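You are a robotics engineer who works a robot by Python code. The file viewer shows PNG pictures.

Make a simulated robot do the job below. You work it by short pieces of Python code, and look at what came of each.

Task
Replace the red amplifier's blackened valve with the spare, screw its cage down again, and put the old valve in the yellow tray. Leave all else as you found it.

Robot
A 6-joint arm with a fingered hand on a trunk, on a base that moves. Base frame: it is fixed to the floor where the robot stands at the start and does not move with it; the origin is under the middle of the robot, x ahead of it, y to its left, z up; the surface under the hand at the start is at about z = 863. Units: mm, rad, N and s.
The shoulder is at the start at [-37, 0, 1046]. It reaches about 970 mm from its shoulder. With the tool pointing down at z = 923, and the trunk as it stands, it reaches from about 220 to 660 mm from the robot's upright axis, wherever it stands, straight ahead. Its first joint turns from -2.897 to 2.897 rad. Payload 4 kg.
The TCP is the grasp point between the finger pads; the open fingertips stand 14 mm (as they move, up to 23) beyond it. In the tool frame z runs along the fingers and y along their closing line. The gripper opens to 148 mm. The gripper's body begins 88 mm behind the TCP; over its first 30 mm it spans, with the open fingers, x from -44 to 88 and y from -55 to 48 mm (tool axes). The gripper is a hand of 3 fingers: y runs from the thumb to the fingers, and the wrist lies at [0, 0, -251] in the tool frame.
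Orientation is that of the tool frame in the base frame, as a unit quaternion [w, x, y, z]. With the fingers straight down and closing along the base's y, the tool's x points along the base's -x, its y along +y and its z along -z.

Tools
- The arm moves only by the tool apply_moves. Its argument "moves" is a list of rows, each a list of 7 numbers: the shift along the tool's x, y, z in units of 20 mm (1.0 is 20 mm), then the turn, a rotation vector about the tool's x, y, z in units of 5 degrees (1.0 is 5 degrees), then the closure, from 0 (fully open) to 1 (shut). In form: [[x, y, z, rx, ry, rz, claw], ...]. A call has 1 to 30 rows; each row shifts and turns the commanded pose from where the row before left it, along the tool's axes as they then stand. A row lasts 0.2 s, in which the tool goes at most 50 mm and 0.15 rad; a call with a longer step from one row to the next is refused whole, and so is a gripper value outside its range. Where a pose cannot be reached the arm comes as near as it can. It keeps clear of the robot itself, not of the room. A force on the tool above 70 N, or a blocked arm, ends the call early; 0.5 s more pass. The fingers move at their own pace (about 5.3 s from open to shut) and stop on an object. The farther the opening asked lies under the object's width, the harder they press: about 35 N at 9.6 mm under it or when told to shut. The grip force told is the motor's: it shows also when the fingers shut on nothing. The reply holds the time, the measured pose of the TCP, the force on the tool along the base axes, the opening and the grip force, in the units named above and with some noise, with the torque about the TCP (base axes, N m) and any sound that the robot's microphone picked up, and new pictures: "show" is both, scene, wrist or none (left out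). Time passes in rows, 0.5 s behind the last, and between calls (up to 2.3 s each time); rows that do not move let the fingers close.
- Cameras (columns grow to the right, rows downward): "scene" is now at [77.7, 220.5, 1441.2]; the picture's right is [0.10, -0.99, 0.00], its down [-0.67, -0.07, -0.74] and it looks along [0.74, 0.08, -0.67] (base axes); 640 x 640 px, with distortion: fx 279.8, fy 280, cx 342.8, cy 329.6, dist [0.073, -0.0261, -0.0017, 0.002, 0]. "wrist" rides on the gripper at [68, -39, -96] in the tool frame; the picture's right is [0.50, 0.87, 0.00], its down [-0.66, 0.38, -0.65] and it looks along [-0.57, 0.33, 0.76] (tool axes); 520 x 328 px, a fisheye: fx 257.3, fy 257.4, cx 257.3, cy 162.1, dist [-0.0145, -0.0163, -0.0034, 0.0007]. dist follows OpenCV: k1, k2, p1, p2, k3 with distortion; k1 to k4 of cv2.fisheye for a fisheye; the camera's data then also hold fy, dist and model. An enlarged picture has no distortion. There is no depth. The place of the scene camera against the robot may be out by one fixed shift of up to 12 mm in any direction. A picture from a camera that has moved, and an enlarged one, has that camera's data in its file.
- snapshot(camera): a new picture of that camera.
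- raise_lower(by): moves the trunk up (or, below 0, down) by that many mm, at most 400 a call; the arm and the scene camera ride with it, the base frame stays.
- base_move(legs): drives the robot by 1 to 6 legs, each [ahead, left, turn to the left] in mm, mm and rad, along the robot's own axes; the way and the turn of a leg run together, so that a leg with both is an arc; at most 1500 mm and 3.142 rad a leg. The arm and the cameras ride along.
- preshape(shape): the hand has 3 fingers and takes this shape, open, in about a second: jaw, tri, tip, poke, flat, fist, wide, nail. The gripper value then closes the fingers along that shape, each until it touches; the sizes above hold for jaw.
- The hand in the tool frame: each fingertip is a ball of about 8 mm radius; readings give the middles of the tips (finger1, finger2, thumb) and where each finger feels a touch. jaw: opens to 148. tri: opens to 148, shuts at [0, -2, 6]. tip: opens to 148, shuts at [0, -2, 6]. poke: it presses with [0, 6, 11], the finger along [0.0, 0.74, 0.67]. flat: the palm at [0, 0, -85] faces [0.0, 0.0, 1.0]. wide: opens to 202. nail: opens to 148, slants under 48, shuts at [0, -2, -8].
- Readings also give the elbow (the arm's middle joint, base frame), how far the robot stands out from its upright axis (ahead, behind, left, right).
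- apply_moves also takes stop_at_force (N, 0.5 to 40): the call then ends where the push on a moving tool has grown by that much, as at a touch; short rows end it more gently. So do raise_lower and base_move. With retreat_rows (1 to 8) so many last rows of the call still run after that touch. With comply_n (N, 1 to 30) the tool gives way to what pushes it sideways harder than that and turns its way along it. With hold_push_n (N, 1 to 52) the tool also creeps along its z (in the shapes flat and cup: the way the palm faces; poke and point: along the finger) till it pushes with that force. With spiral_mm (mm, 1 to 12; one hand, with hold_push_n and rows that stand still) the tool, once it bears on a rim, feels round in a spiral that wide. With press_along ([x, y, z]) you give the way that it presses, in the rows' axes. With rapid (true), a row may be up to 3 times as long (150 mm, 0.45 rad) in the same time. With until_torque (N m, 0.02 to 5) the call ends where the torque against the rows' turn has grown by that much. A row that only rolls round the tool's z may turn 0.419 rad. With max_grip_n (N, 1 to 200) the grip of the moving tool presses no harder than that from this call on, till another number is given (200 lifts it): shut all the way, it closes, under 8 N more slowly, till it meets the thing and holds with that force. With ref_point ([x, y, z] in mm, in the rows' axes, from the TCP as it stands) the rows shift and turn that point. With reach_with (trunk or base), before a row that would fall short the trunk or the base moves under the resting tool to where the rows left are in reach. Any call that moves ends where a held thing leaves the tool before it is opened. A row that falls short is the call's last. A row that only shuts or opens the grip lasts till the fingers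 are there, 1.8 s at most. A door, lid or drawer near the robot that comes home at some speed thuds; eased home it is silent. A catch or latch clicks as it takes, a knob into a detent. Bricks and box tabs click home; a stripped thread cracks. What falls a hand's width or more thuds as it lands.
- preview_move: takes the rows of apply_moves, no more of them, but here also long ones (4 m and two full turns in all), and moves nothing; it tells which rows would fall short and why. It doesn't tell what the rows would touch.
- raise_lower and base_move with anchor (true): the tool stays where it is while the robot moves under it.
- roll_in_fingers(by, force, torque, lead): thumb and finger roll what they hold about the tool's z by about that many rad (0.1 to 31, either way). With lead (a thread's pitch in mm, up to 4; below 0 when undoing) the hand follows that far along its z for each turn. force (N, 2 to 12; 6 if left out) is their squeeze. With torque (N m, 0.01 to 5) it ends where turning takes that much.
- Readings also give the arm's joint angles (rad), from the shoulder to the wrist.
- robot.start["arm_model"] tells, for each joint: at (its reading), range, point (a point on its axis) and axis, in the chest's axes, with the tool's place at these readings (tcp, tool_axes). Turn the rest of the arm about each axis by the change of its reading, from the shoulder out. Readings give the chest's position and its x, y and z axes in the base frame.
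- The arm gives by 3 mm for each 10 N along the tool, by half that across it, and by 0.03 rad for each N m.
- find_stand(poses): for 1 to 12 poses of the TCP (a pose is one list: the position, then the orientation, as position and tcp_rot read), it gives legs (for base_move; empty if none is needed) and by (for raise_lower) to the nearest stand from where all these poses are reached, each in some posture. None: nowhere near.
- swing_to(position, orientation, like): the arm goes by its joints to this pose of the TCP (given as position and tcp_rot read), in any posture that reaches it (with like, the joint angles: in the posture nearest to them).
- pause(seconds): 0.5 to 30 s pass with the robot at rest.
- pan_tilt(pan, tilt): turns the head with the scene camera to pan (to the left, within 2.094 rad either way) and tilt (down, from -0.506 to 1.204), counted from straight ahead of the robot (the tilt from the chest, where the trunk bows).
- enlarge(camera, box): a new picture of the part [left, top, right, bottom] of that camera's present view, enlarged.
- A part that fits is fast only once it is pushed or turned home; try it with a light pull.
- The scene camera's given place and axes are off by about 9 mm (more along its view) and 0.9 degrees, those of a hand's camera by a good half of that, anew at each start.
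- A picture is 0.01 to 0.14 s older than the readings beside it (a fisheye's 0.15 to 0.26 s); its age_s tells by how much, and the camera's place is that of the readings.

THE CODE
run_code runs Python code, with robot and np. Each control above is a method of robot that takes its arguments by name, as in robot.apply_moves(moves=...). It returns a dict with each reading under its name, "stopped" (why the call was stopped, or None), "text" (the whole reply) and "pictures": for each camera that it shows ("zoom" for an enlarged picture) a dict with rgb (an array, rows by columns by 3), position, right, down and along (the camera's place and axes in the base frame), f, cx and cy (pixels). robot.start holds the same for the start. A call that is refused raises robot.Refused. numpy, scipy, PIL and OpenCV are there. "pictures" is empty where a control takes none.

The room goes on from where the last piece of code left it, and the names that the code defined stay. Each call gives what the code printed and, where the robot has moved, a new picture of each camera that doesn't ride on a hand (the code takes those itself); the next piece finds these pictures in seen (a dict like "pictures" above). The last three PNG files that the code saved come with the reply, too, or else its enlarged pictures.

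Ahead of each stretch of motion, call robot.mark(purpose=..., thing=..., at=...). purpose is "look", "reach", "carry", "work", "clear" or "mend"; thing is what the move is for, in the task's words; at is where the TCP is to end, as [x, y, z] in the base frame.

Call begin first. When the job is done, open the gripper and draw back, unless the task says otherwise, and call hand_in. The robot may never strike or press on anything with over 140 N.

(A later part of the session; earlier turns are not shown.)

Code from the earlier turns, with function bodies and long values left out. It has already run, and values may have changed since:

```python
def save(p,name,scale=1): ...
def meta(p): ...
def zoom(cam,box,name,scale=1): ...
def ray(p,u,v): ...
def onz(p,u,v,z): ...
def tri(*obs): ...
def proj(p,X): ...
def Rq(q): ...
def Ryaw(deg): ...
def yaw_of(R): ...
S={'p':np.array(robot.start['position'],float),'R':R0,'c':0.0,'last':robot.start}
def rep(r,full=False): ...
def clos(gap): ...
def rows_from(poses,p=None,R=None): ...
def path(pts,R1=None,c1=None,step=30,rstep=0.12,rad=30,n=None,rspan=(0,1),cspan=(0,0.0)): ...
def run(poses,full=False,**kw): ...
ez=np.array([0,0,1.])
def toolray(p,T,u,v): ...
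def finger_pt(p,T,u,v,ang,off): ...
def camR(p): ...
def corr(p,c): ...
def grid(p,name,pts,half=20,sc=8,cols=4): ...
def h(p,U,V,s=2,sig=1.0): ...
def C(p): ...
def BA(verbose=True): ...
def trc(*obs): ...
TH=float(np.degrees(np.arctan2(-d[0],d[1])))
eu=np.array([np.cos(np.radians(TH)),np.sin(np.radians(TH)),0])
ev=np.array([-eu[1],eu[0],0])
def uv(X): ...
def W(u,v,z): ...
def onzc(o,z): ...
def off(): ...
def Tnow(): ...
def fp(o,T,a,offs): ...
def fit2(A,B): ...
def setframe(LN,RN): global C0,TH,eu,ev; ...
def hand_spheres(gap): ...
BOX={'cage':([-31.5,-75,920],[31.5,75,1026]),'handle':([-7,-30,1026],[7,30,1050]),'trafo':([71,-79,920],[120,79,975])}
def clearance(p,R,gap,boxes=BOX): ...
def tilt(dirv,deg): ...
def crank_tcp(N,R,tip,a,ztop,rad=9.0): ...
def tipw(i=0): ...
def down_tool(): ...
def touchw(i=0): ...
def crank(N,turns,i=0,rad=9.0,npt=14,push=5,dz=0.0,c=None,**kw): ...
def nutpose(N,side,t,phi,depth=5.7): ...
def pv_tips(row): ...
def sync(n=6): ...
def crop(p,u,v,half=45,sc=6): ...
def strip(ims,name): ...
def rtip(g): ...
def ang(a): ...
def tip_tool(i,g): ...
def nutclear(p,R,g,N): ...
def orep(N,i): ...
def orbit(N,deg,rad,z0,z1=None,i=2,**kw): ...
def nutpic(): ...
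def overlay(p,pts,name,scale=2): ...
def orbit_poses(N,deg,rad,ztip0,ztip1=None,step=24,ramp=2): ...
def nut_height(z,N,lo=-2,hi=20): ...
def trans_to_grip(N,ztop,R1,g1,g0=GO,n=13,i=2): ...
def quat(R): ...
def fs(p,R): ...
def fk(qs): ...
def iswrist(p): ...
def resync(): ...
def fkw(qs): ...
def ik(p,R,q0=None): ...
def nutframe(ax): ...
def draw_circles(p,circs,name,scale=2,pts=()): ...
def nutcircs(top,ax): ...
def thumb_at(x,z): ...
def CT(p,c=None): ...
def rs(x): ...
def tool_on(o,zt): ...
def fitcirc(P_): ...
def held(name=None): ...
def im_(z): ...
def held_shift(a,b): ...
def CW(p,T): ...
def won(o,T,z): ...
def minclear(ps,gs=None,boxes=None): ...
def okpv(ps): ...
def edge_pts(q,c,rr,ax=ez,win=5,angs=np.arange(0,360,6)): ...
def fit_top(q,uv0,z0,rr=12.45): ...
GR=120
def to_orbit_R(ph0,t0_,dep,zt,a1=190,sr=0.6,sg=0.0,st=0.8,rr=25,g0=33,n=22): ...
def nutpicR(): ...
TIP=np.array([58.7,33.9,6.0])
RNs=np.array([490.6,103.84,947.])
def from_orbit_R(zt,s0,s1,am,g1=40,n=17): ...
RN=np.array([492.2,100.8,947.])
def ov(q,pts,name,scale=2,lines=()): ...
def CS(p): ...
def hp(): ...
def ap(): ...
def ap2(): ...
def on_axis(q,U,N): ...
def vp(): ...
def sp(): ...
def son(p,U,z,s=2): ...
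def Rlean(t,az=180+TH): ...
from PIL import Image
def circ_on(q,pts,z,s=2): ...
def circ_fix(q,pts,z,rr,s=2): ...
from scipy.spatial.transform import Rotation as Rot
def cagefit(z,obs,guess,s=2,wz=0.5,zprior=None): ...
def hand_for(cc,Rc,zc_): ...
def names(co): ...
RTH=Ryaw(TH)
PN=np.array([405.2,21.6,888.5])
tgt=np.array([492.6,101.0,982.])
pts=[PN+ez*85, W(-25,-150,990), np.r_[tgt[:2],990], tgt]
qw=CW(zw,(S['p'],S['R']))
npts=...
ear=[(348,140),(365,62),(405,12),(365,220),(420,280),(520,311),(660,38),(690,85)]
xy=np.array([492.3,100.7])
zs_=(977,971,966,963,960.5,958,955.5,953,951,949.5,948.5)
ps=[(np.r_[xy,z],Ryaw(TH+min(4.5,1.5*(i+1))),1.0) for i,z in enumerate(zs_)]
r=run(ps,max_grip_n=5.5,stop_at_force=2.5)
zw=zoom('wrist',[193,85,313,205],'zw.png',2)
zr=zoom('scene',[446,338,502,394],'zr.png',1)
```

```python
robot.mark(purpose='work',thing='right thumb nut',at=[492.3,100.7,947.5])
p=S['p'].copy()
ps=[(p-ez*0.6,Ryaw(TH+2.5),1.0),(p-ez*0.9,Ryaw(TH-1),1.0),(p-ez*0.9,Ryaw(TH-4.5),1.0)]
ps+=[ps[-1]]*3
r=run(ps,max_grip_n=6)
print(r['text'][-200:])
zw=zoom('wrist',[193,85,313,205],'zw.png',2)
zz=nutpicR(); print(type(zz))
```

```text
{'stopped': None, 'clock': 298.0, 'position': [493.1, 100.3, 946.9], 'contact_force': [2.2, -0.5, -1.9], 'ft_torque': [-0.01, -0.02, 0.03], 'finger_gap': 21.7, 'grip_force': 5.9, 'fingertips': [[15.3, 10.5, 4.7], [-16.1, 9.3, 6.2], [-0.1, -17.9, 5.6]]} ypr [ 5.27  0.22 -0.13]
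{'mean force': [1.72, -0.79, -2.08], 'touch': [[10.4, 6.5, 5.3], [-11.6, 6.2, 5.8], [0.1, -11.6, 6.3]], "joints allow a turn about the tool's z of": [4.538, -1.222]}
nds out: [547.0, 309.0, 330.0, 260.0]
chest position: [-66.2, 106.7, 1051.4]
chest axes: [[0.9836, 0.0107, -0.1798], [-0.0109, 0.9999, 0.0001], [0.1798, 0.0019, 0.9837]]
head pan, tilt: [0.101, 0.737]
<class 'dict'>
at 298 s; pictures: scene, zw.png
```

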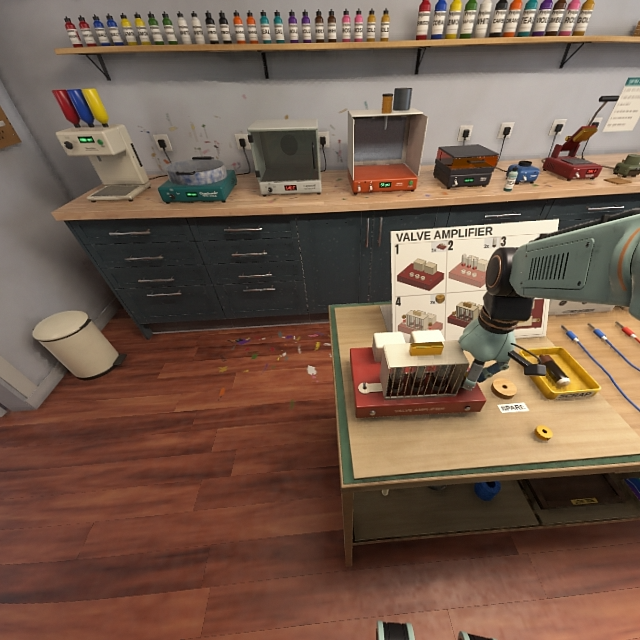

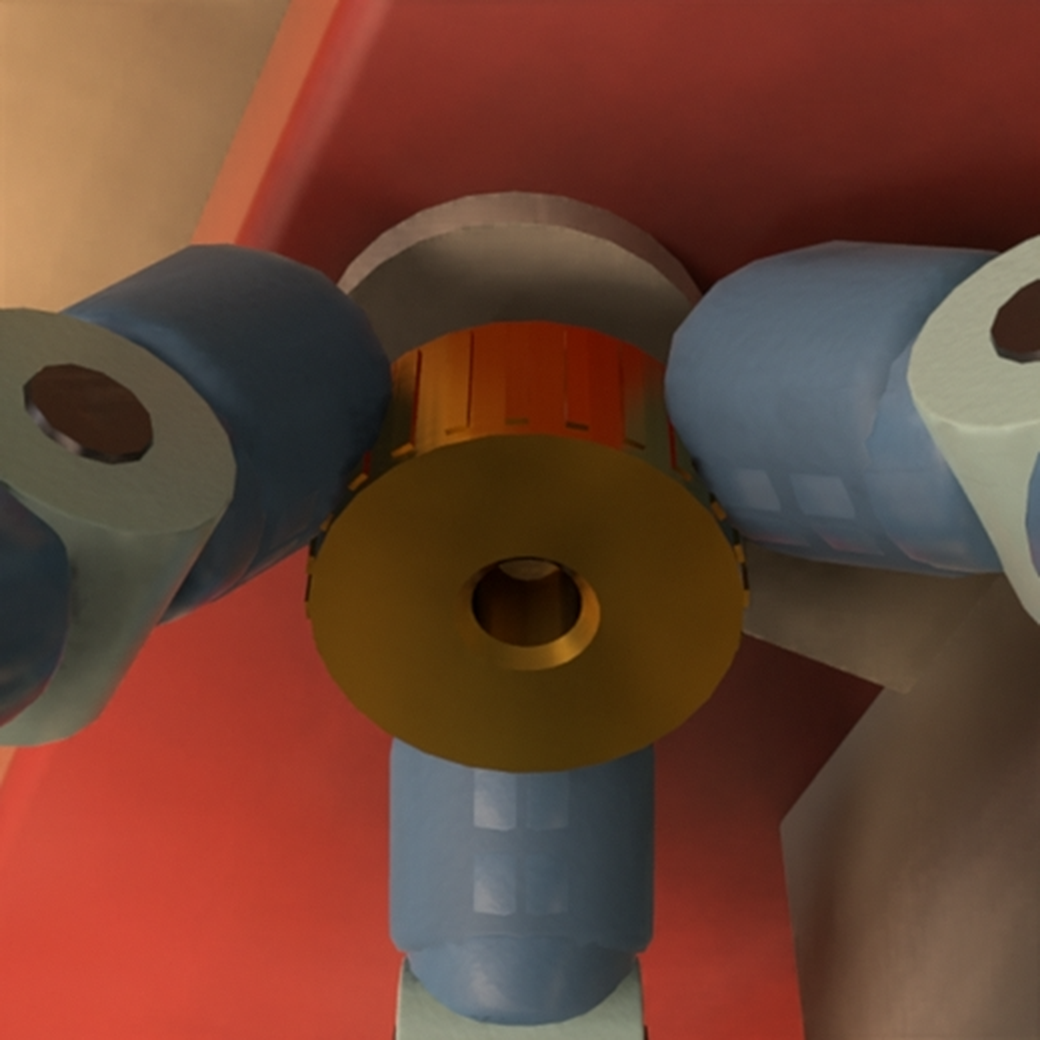

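```python
print(RN,GR,TIP)
out=to_orbit_R(-4.5,0,5.6,943.5,162,0.6,0.32,0.9,n=23)
print(type(out),len(out))
pp=out[0] if len(out)<=3 else out
for q in pp[:1]+pp[-1:]: print(np.round(uv(q[0]),1),yaw_of(q[1]),q[2:])
def gap_of(c): return 148*(1-c)
print([ (clearance(q[0],q[1],gap_of(q[2]),BOX)['cage']) for q in pp])
print([ np.round(nutclear(q[0],q[1],gap_of(q[2]),np.r_[RN[:2],950.5]),1) for q in pp])
print(minclear(pp,[gap_of(q[2]) for q in pp],BOX))
```

```text
[492.2 100.8 947. ] 120 [58.7 33.9  6. ]
<class 'tuple'> 2
[  -0.9 -113.6  949.2] [ 1.64  0.   -0.  ] (0.768213893580995,)
[ -13.9 -168.  1896.7] [-43.34   0.    -0.  ] (0.18918918918918914,)
[1.6, 0.4, -0.8, -2.2, -2.6, 0.6, 10.7, 28.8, 54.9, 87.3, 124.1, 164.8, 209.4, 257.5, 309.4, 364.9, 424.0, 486.7, 553.0, 622.9, 696.4, 773.6, 854.3]
[np.float64(1.5), np.float64(1.3), np.float64(3.6), np.float64(13.6), np.float64(28.9), np.float64(48.3), np.float64(71.4), np.float64(98.1), np.float64(128.5), np.float64(162.5), np.float64(200.1), np.float64(241.3), np.float64(286.1), np.float64(334.5), np.float64(386.5), np.float64(442.2), np.float64(501.4), np.float64(564.1), np.float64(630.5), np.float64(700.5), np.float64(774.1), np.float64(851.2), np.float64(932.0)]
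{'cage': -2.6, 'handle': 31.9, 'trafo': 23.8, 'chassis': 9.9, 'spare': 65.1}
at 298 s; pictures: none, as the robot has not moved
```

```python
import itertools
def ss(t,a=0,b=1):
    t=np.clip((t-a)/(b-a),0,1); return t*t*(3-2*t)
def trans(N,i,p0,Ra,g0,R1,g1,a1,r1,z1,n,rs_=(0,1),as_=(0,1),gs_=(0,1),lean=0,side=-1,bump=0):
    """tip i goes in polar coordinates round N from its present place to (a1,r1,z1)"""
    t0=p0+Ra.apply(tip_tool(i,g0))-N
    a0=np.degrees(np.arctan2(t0@ev,t0@eu)); r0=np.hypot(t0@eu,t0@ev); z0=t0[2]+N[2]
    da=(a1-a0+180)%360-180
    dR=(R1*Ra.inv()).as_rotvec(); out=[];gs=[]
    for k in range(1,n+1):
        t=k/n
        g=g0+(g1-g0)*np.clip((t-gs_[0])/(gs_[1]-gs_[0]),0,1)
        R=Rot.from_rotvec(-side*eu*np.radians(lean)*np.sin(np.pi*t)**2)*Rot.from_rotvec(dR*ss(t,*rs_))*Ra
        a=np.radians(a0+da*ss(t,*as_)); rr=r0+(r1-r0)*ss(t)+bump*np.sin(np.pi*t)
        tip=np.r_[N[:2],z0+(z1-z0)*ss(t)]+rr*(np.cos(a)*eu+np.sin(a)*ev)
        out.append((tip-R.apply(tip_tool(i,g)),R,clos(g))); gs.append(g)
    return out,gs
def score(pp,gs,Ntop,g0):
    gl=[g0]+list(gs[:-1])
    c=min(min(min(clearance(q[0],q[1],g,BOX)[k] for k in ('cage','trafo')) for q,g in zip(pp,G_)) for G_ in (gs,gl))
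    nn=min(min(nutclear(q[0],q[1],g,Ntop) for q,g in zip(pp,G_)) for G_ in (gs,gl))
    return round(float(c),1),round(float(nn),1)
print(tip_tool(0,120),tip_tool(0,35))
NR=np.array([492.9,100.2,950.5])
p0=np.array([492.5,100.6,948.5]); Ra=Ryaw(TH-3)
res=[]
for rs0,rs1,a1,as1,lean in itertools.product((0,0.15,0.3),(0.8,1.0),(135,150,165),(0.6,1.0),(0,8)):
    pp,gs=trans(NR,0,p0,Ra,35,Ryaw(TH-53),120,a1,25,943.5,17,(rs0,rs1),(0,as1),(0,0.95),lean)
    res.append((score(pp,gs,NR,35),rs0,rs1,a1,as1,lean))
res.sort(key=lambda x:-min(x[0][0],x[0][1]+1)); print(res[:12])
```

```text
[58.89 34.    6.2 ] [22.08 12.75  6.2 ]
[((2.5, 1.2), 0, 0.8, 135, 1.0, 8), ((3.4, 1.2), 0, 0.8, 150, 0.6, 8), ((3.2, 1.2), 0, 0.8, 150, 1.0, 8), ((3.2, 1.2), 0, 0.8, 165, 0.6, 0), ((4.2, 1.2), 0, 0.8, 165, 0.6, 8), ((3.8, 1.2), 0, 0.8, 165, 1.0, 8), ((2.7, 1.2), 0, 1.0, 135, 0.6, 8), ((3.5, 1.2), 0, 1.0, 135, 1.0, 8), ((4.1, 1.2), 0, 1.0, 150, 0.6, 8), ((4.0, 1.2), 0, 1.0, 150, 1.0, 8), ((4.1, 1.2), 0, 1.0, 165, 0.6, 0), ((4.3, 1.2), 0, 1.0, 165, 0.6, 8)]
at 298 s; pictures: none, as the robot has not moved
```

```python
r=run([(S['p'].copy(),S['R'],clos(35))]*2)
if not r['stopped']:
    pp,gs=trans(NR,0,S['p'],S['R'],35,Ryaw(TH-53),120,165,23,943.5,17,(0.05,1.0),(0,0.6),(0,0.95),8)
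    print(score(pp,gs,NR,35)); okpv(pp)
    r=run(pp)
zz=nutpicR(); save(zz,'n.png',1); print(nut_height(zz,RNs))
print(tipw(0)-NR)
```

```text
{'stopped': None, 'clock': 299.2, 'position': [493.1, 100.3, 946.9], 'contact_force': [-1.1, 0.0, 0.2], 'ft_torque': [0.0, 0.02, 0.0], 'finger_gap': 34.0, 'grip_force': 0.1, 'fingertips': [[21.7, 13.5, 5.6], [-22.1, 12.3, 5.3], [-0.8, -25.5, 6.3]]} ypr [ 5.27  0.22 -0.13]
{'mean force': [0.57, -0.13, -0.37], "joints allow a turn about the tool's z of": [4.538, -1.222]}
(3.3, 0.9)
17 every row is in reach
{'stopped': None, 'clock': 302.9, 'position': [490.2, 36.1, 949.5], 'contact_force': [0.9, 0.2, 0.8], 'ft_torque': [0.04, -0.02, 0.0], 'finger_gap': 119.2, 'grip_force': 0.0, 'fingertips': [[58.9, 34.0, 5.9], [-57.9, 33.5, 6.5], [-0.6, -66.4, 5.6]]} ypr [-43.07  -0.32  -0.13]
{"joints allow a turn about the tool's z of": [3.84, -1.92]}
(3.3, 0.09)
[-22.47   0.95  -7.15]
at 303 s; pictures: scene, n.png
```

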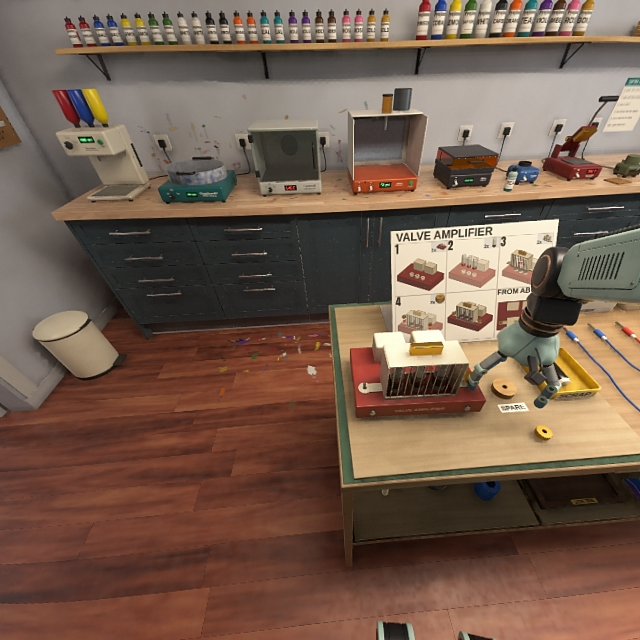

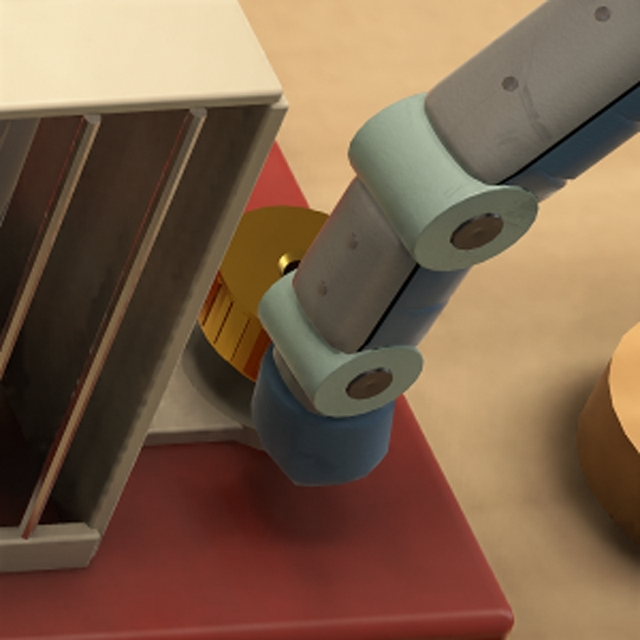

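```python
TIP=np.array([58.7,33.9,6.])
OC=np.array([492.9,99.8,947.])
for z in (-3.7,):
    o_=orbit_poses(OC,-545,(15,13.8),z,z-0.9)
    print(len(o_)); print(np.round([uv(q[0]+q[1].apply(TIP))-uv(OC) for q in o_],1).tolist())
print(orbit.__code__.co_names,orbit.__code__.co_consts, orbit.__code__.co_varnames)
```

```text
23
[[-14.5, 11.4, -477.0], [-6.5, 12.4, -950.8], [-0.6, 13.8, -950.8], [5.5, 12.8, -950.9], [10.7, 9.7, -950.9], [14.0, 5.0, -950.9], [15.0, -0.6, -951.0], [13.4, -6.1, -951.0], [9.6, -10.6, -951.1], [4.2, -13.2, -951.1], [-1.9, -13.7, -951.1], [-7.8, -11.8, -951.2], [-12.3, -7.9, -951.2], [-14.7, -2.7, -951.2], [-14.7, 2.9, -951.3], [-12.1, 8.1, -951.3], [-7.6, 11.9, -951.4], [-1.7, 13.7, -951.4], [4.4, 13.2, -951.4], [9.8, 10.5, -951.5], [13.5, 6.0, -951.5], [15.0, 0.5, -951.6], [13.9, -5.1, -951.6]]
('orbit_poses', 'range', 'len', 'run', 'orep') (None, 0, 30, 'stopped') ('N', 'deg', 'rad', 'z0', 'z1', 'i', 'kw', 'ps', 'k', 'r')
at 303 s; pictures: none, as the robot has not moved
```

```python
o_=orbit_poses(OC,-545,(15,13.8),943.5,942.7)
print(np.round([ (q[0]+q[1].apply(TIP))[2] for q in (o_[0],o_[-1])],1), minclear(o_,[120]*len(o_),BOX))
r=orbit(OC,-545,(15,13.8),943.5,942.7,i=0)
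zz=nutpicR(); save(zz,'n.png',1); print(nut_height(zz,RNs))
```

```text
[943.6 942.7] {'cage': 14.5, 'handle': 70.8, 'trafo': 54.0, 'chassis': 9.4, 'spare': 49.5}
{'stopped': None, 'clock': 307.9, 'position': [526.8, 29.0, 949.4], 'contact_force': [2.3, -1.7, 0.0], 'ft_torque': [-0.03, 0.0, -0.12], 'finger_gap': 116.7, 'grip_force': 0.1, 'fingertips': [[52.1, 33.0, 7.4], [-57.9, 33.5, 6.5], [0.2, -67.6, 5.8]]} ypr [-43.43  -0.06  -0.15]
{'touch': [[61.1, 32.5, -0.3], None, None], "joints allow a turn about the tool's z of": [3.84, -1.92]}
  angle 330 r 21.8 z -5.2 Fr 2.8 Ft -0.3 Fz 0.0
(3.2, 0.41)
at 308 s; pictures: scene, n.png
```

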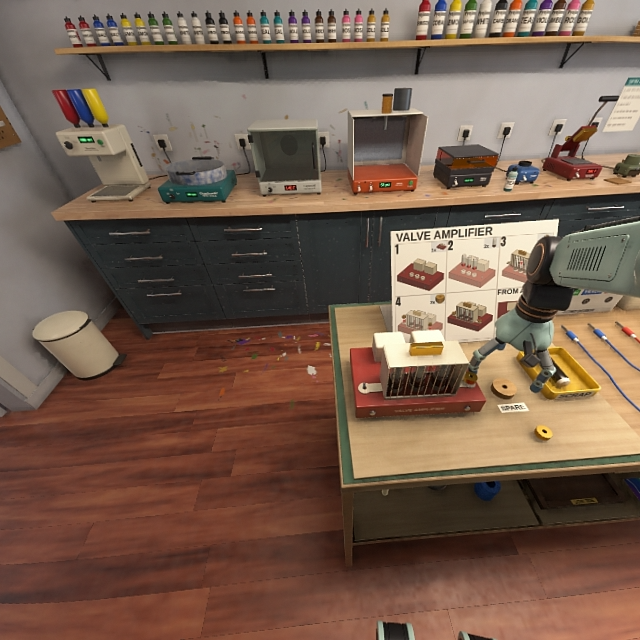

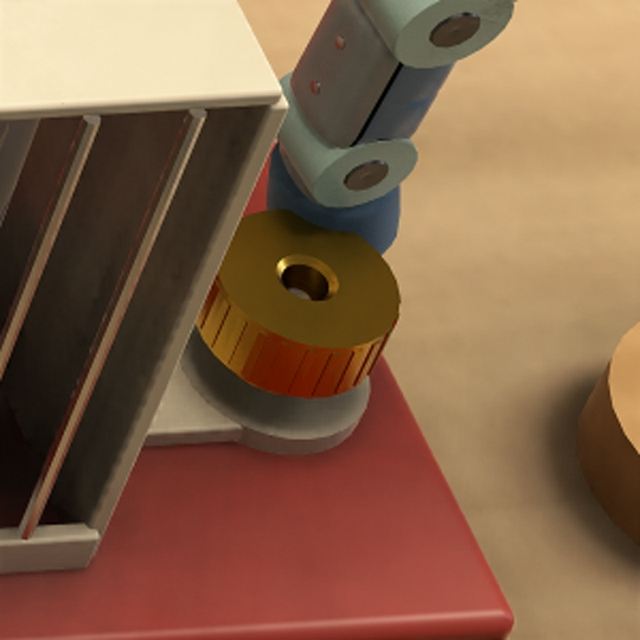

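```python
hist=[zz]
r=orbit(OC,-720,(15,13.8),942.9,941.9,i=0)
zz=nutpicR(); hist.append(zz); save(zz,'n.png',1); print(nut_height(zz,RNs))
```

```text
{'stopped': None, 'clock': 314.4, 'position': [529.0, 34.0, 949.3], 'contact_force': [1.9, -1.5, -0.1], 'ft_torque': [0.01, -0.01, -0.14], 'finger_gap': 117.5, 'grip_force': 0.3, 'fingertips': [[54.4, 34.6, 5.9], [-57.9, 33.5, 6.5], [0.2, -67.6, 5.8]]} ypr [-43.43  -0.06  -0.15]
{'touch': [[63.2, 31.8, 0.2], None, None], "joints allow a turn about the tool's z of": [3.84, -1.92]}
  angle 351 r 20.7 z -3.8 Fr 2.1 Ft -1.2 Fz -0.1
(2.1, 0.39)
at 314 s; pictures: scene, n.png
```

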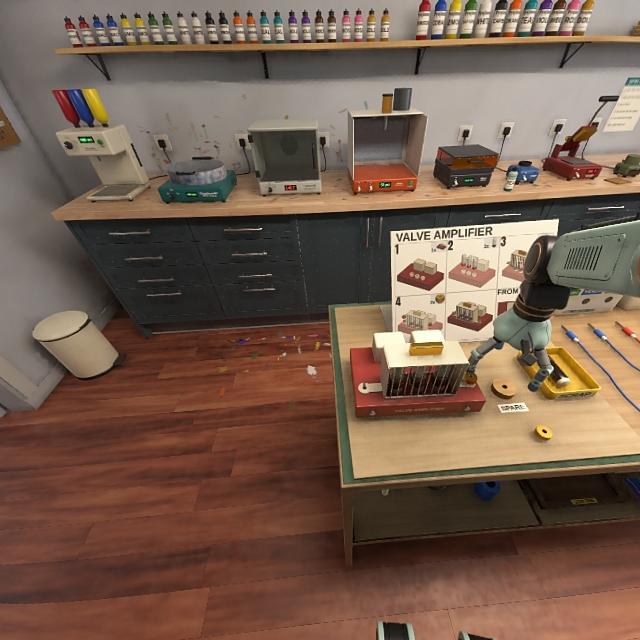

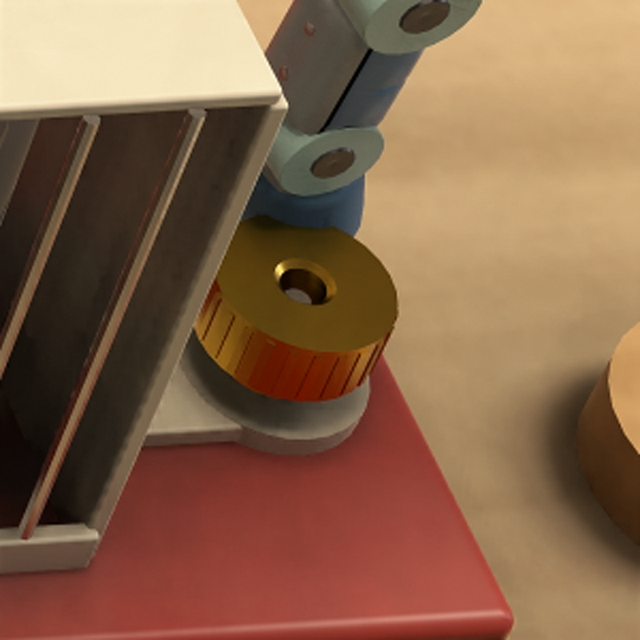

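```python
r=orbit(OC,-720,(15,13.8),941.9,941.0,i=0)
zz=nutpicR(); hist.append(zz); hgt=nut_height(zz,RNs); print(hgt)
if not r['stopped'] and hgt[0]>0.6:
    r=orbit(OC,-720,(15,13.8),941.0,940.5,i=0)
    zz=nutpicR(); hist.append(zz); print(nut_height(zz,RNs))
strip([Image.fromarray(z['rgb'][170:480,160:440]).resize((560,620),Image.LANCZOS) for z in hist[-3:]],'n.png')
```

```text
{'stopped': None, 'clock': 320.9, 'position': [527.6, 32.1, 949.4], 'contact_force': [2.2, -1.1, -0.5], 'ft_torque': [0.02, 0.0, -0.09], 'finger_gap': 117.5, 'grip_force': 0.0, 'fingertips': [[52.3, 34.3, 7.0], [-57.9, 33.5, 6.5], [0.2, -67.6, 5.8]]} ypr [-43.43  -0.06  -0.15]
{'touch': [[60.5, 32.0, 2.3], None, None], "joints allow a turn about the tool's z of": [3.84, -1.92]}
  angle 341 r 21.4 z -4.8 Fr 2.4 Ft -0.3 Fz -0.5
(1.2, 0.36)
{'stopped': None, 'clock': 327.4, 'position': [529.2, 31.6, 947.9], 'contact_force': [2.8, 0.0, 0.6], 'ft_torque': [-0.05, 0.01, -0.15], 'finger_gap': 118.9, 'grip_force': 0.1, 'fingertips': [[55.9, 36.7, 5.8], [-57.9, 33.5, 6.5], [0.3, -66.4, 5.4]]} ypr [-43.69   0.    -0.  ]
{'touch': [[64.2, 33.2, 2.6], None, None], "joints allow a turn about the tool's z of": [3.84, -1.92]}
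  angle 352 r 21.4 z -4.9 Fr 2.8 Ft 0.4 Fz 0.6
(0.1, 0.38)
at 327 s; pictures: scene, n.png
```

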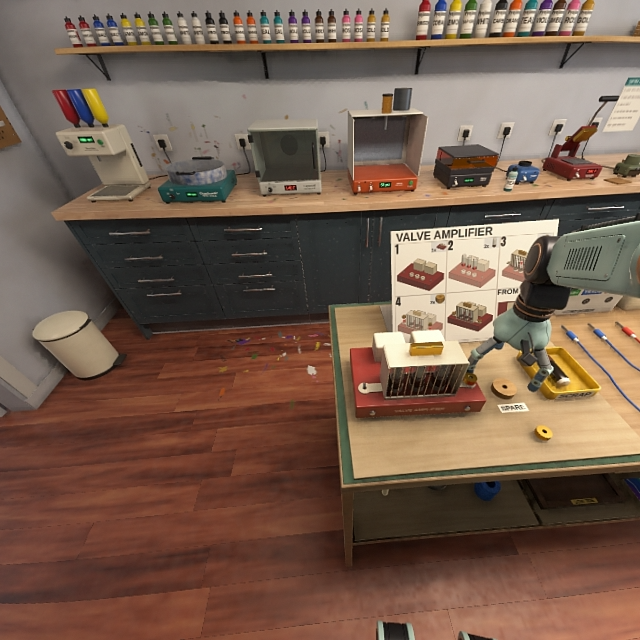

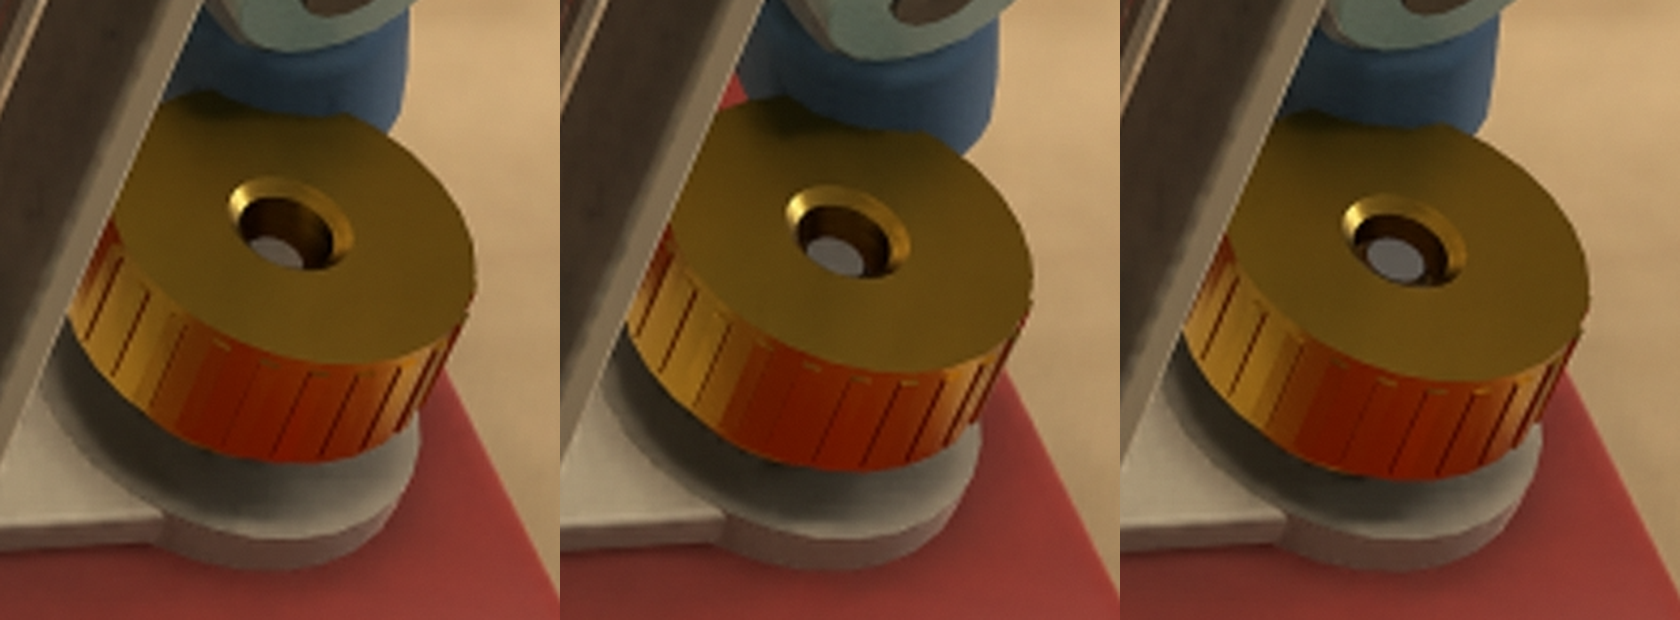

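```python
r=orbit(OC,-360,(15,13.8),940.5,940.4,i=0)
zz=nutpicR(); hist.append(zz); print(nut_height(zz,RNs))
strip([Image.fromarray(z['rgb'][170:480,160:440]).resize((560,620),Image.LANCZOS) for z in hist[-3:]],'n.png')
```

```text
{'stopped': None, 'clock': 330.9, 'position': [527.4, 33.6, 948.3], 'contact_force': [3.0, 0.6, 0.7], 'ft_torque': [0.01, -0.03, -0.19], 'finger_gap': 120.3, 'grip_force': 0.1, 'fingertips': [[55.7, 37.0, 5.6], [-57.9, 33.5, 6.5], [0.0, -68.2, 6.3]]} ypr [-43.69  -0.11  -0.04]
{'touch': [[62.8, 33.4, 2.7], None, None], "joints allow a turn about the tool's z of": [3.84, -1.92]}
  angle 357 r 19.8 z -4.4 Fr 3.0 Ft 0.7 Fz 0.7
(-0.3, 0.39)
at 331 s; pictures: scene, n.png
```

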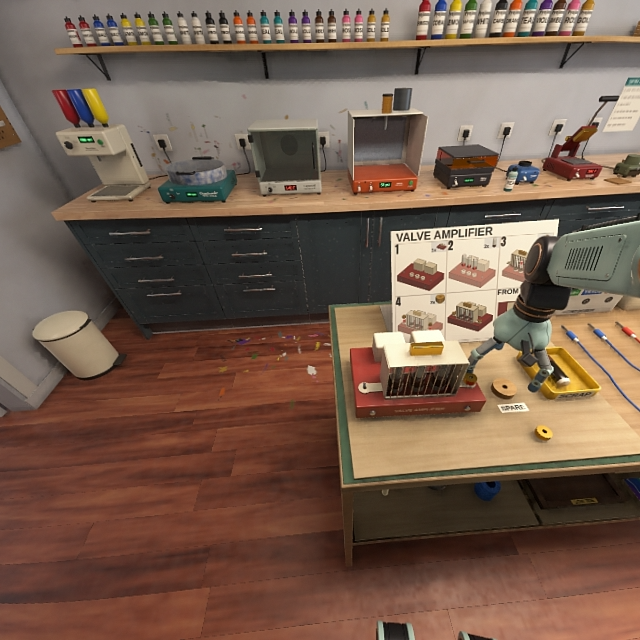

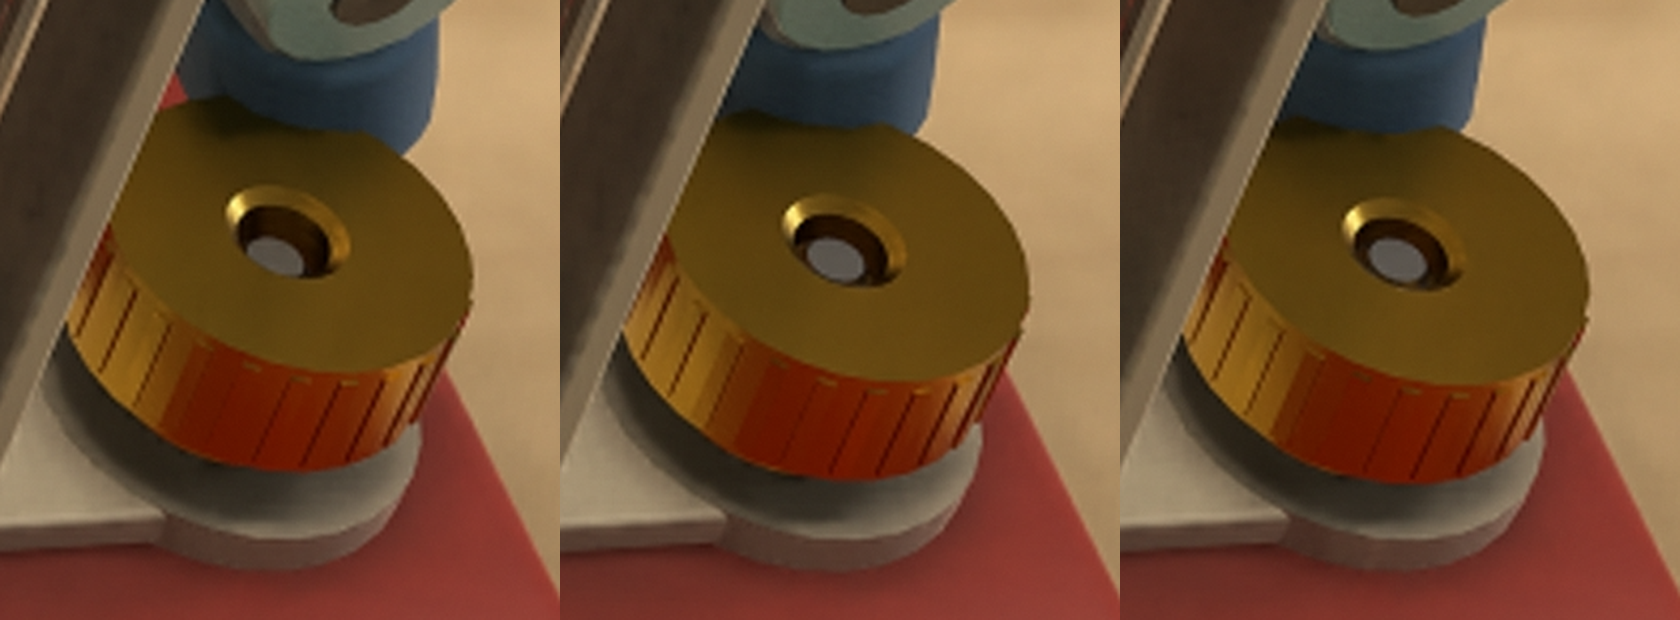

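```python
r=orbit(OC,-170,(15,13.8),940.4,940.4,i=0)
zz=nutpicR(); hist.append(zz); print(nut_height(zz,RNs))
strip([Image.fromarray(z['rgb'][170:480,160:440]).resize((560,620),Image.LANCZOS) for z in hist[-2:]],'n.png')
NRs=np.array([492.7,100.5,946.7])
for t in (12,17,20):
  for ph in (-22,-18,-14,0,14,18,22):
    p_,R_=nutpose(NRs,-1,t,ph,4.7)[:2]
    print(t,ph,[ (clearance(p_,R_,g,BOX)['cage'],clearance(p_,R_,g,BOX)['chassis']) for g in (23,36)], round(float(nutclear(p_,R_,36,NRs)),1), [round(float((p_+R_.apply(tip_tool(i,23)))[2]-946.7),1) for i in range(3)])
```

```text
{'stopped': None, 'clock': 333.0, 'position': [506.3, 33.5, 952.9], 'contact_force': [21.9, -4.2, 3.9], 'ft_torque': [0.2, -0.17, -1.32], 'finger_gap': 112.4, 'grip_force': 0.1, 'fingertips': [[39.8, 41.2, 5.6], [-57.9, 33.5, 6.5], [0.0, -68.2, 6.3]]} ypr [-46.05  -0.96   0.21]
{'touch': [[47.1, 39.0, 7.1], None, None], "joints allow a turn about the tool's z of": [3.84, -1.92]}
  angle 330 r 18.0 z 0.5 Fr 21.0 Ft 7.4 Fz 3.9
(-2.0, 0.32)
12 -22 [(0.7, 5.0), (-2.2, 3.5)] 3.3 [-2.9, -2.9, -8.9]
12 -18 [(3.2, 5.0), (0.8, 3.6)] 3.3 [-2.9, -2.9, -8.9]
12 -14 [(5.9, 5.0), (3.3, 3.7)] 3.3 [-2.9, -2.9, -8.9]
12 0 [(14.6, 5.0), (11.7, 3.9)] 3.3 [-2.9, -2.9, -8.9]
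12 14 [(6.2, 5.0), (3.3, 3.7)] 3.3 [-2.9, -2.9, -8.9]
12 18 [(3.4, 5.0), (0.9, 3.6)] 3.3 [-2.9, -2.9, -8.9]
12 22 [(0.8, 5.0), (-1.8, 3.5)] 3.3 [-2.9, -2.9, -8.9]
17 -22 [(5.1, 3.5), (1.2, 1.4)] 2.8 [-2.0, -2.0, -10.6]
17 -18 [(7.7, 3.5), (3.1, 1.4)] 2.8 [-2.0, -2.0, -10.6]
17 -14 [(9.5, 3.5), (5.2, 1.5)] 2.8 [-2.0, -2.0, -10.6]
17 0 [(16.4, 3.5), (13.5, 1.7)] 2.8 [-2.0, -2.0, -10.6]
17 14 [(9.5, 3.5), (5.2, 1.5)] 2.8 [-2.0, -2.0, -10.6]
17 18 [(7.7, 3.5), (3.1, 1.4)] 2.8 [-2.0, -2.0, -10.6]
17 22 [(5.2, 3.5), (1.2, 1.4)] 2.8 [-2.0, -2.0, -10.6]
20 -22 [(7.1, 2.6), (2.2, 0.1)] 2.3 [-1.6, -1.6, -11.6]
20 -18 [(8.8, 2.6), (4.2, 0.1)] 2.3 [-1.6, -1.6, -11.6]
20 -14 [(10.6, 2.6), (6.3, 0.2)] 2.3 [-1.6, -1.6, -11.6]
20 0 [(17.6, 2.6), (14.6, 0.4)] 2.3 [-1.6, -1.6, -11.6]
20 14 [(10.6, 2.6), (6.3, 0.2)] 2.3 [-1.6, -1.6, -11.6]
20 18 [(8.8, 2.6), (4.2, 0.1)] 2.3 [-1.6, -1.6, -11.6]
20 22 [(7.1, 2.6), (2.2, 0.1)] 2.3 [-1.6, -1.6, -11.6]
at 333 s; pictures: scene, n.png
```

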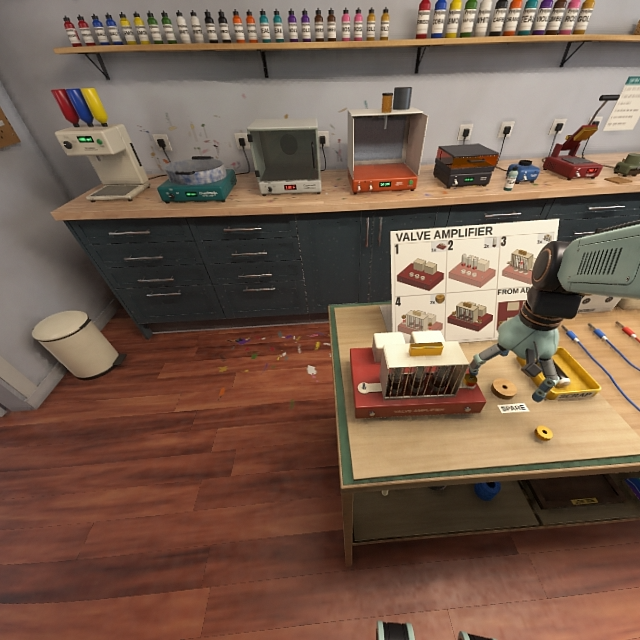

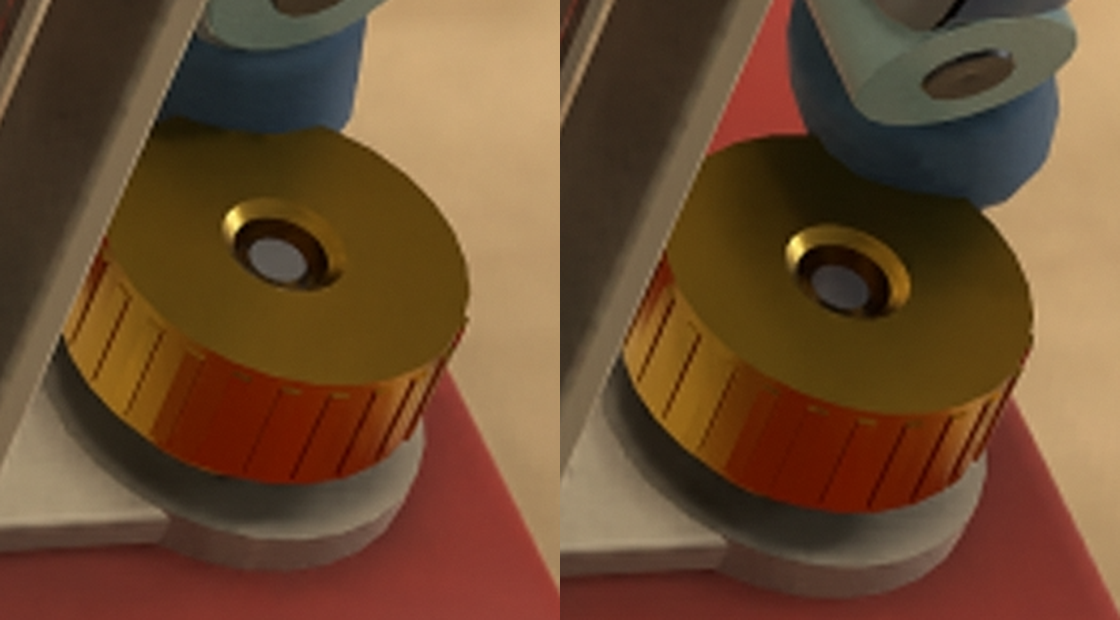

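```python
Rr=Ryaw(TH-53)
tipT=np.r_[OC[:2],944.5]+25*(np.cos(np.radians(325))*eu+np.sin(np.radians(325))*ev)
pT=tipT-Rr.apply(TIP)
robot.mark(purpose='mend',thing='right thumb nut',at=[float(x) for x in pT])
r=run(path([pT],Rr,clos(120),n=4))
zz=nutpicR(); save(zz,'n.png',1)
zs=zoom('scene',[345,290,495,440],'z.png',2)
zl=zoom('scene',[345,360,385,400],'zl.png',1)
```

```text
{'stopped': None, 'clock': 334.6, 'position': [539.1, 22.4, 950.5], 'contact_force': [10.1, -4.6, -5.7], 'ft_torque': [-0.44, -0.33, -0.54], 'finger_gap': 124.5, 'grip_force': 0.0, 'fingertips': [[75.9, 26.2, 2.4], [-57.9, 33.5, 6.5], [0.0, -68.2, 6.3]]} ypr [-44.67  -0.63  -0.88]
{'touch': [[84.7, 24.9, 4.2], None, None], "joints allow a turn about the tool's z of": [3.84, -1.92]}
at 335 s; pictures: scene, n.png, z.png, zl.png
```

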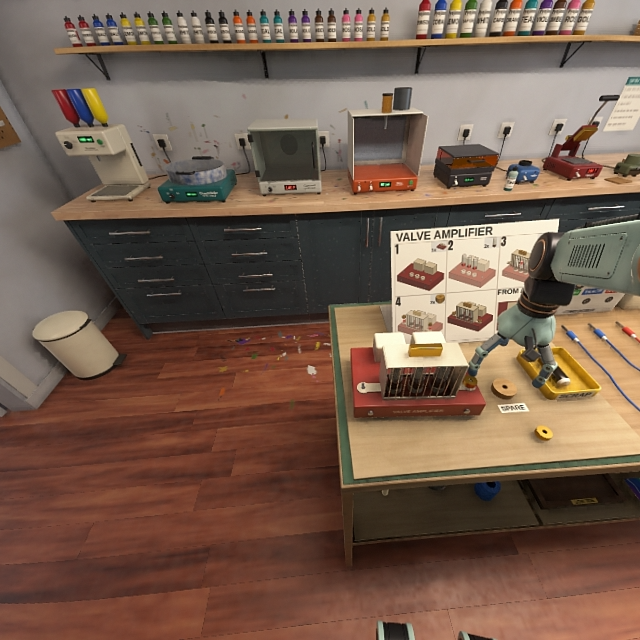

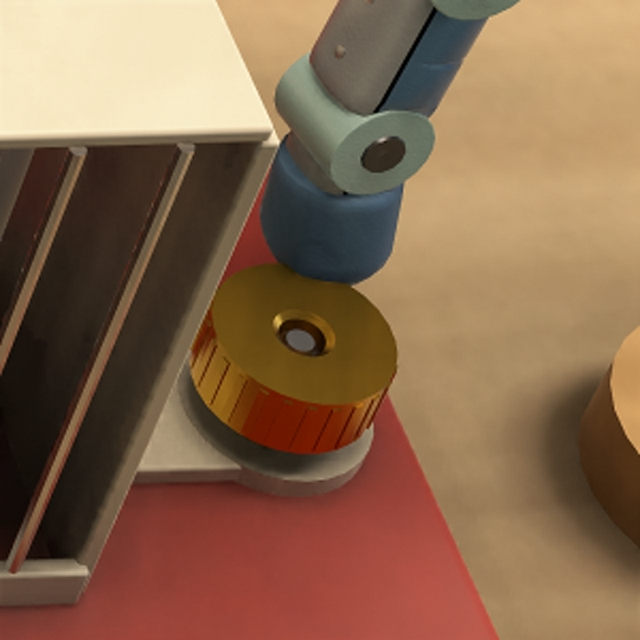

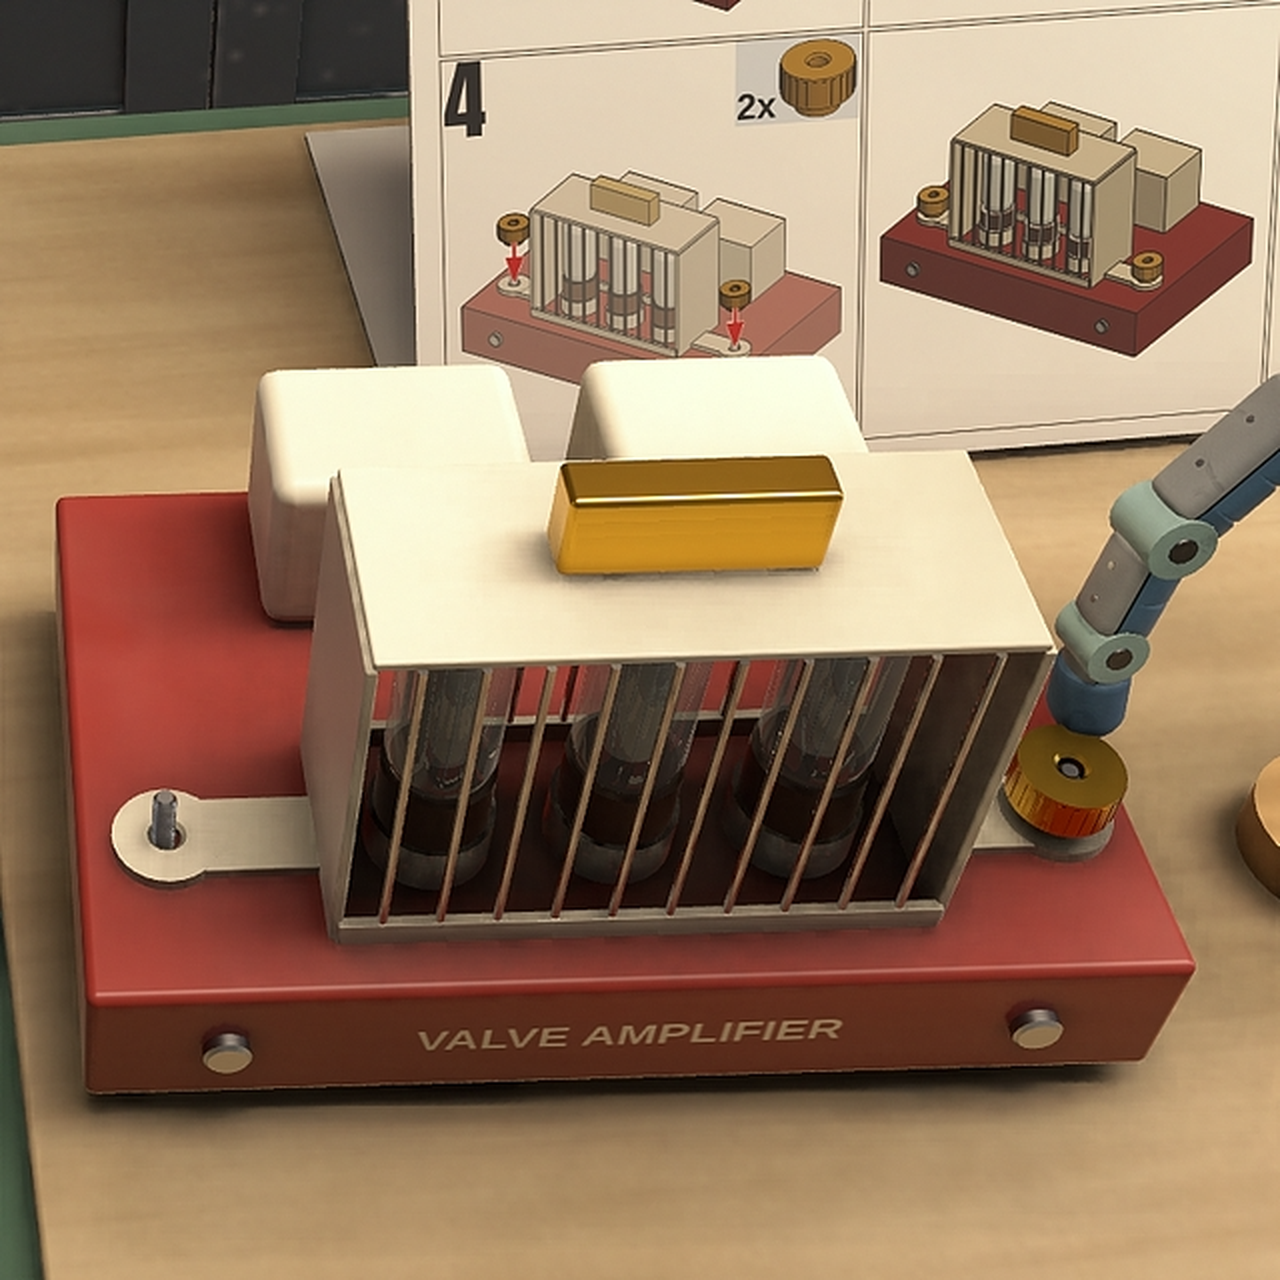

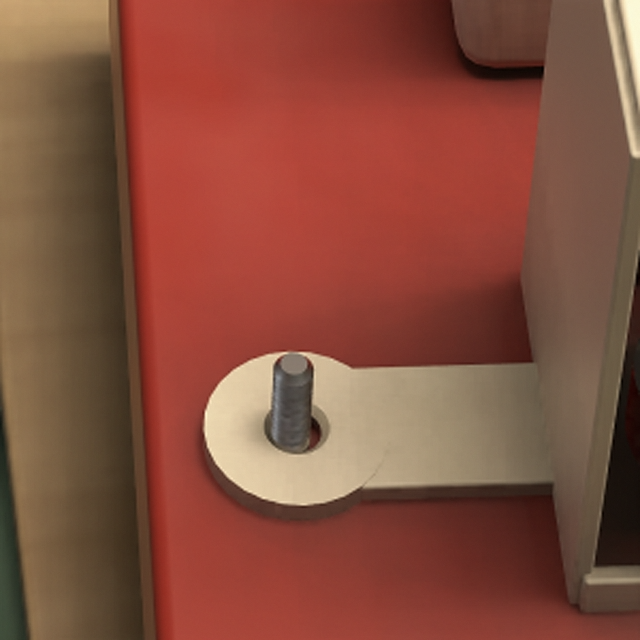

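```python
pT=S['p']+np.array([14,-12,14.])
robot.mark(purpose='mend',thing='right thumb nut',at=[float(x) for x in pT])
r=run(path([pT],Rr,clos(100),n=4))
zz=nutpicR(); save(zz,'n.png',1)
zs=zoom('scene',[345,290,495,440],'z.png',2)
zl=zoom('scene',[345,360,385,400],'zl.png',1)
```

```text
{'stopped': None, 'clock': 335.9, 'position': [549.3, 12.5, 969.9], 'contact_force': [0.1, -0.8, 0.2], 'ft_torque': [0.0, 0.03, 0.01], 'finger_gap': 96.2, 'grip_force': 0.2, 'fingertips': [[46.1, 26.7, 7.1], [-44.6, 25.2, 5.7], [0.3, -55.9, 6.5]]} ypr [-43.43  -0.04   0.11]
{"joints allow a turn about the tool's z of": [4.014, -1.92]}
at 336 s; pictures: scene, n.png, z.png, zl.png
```

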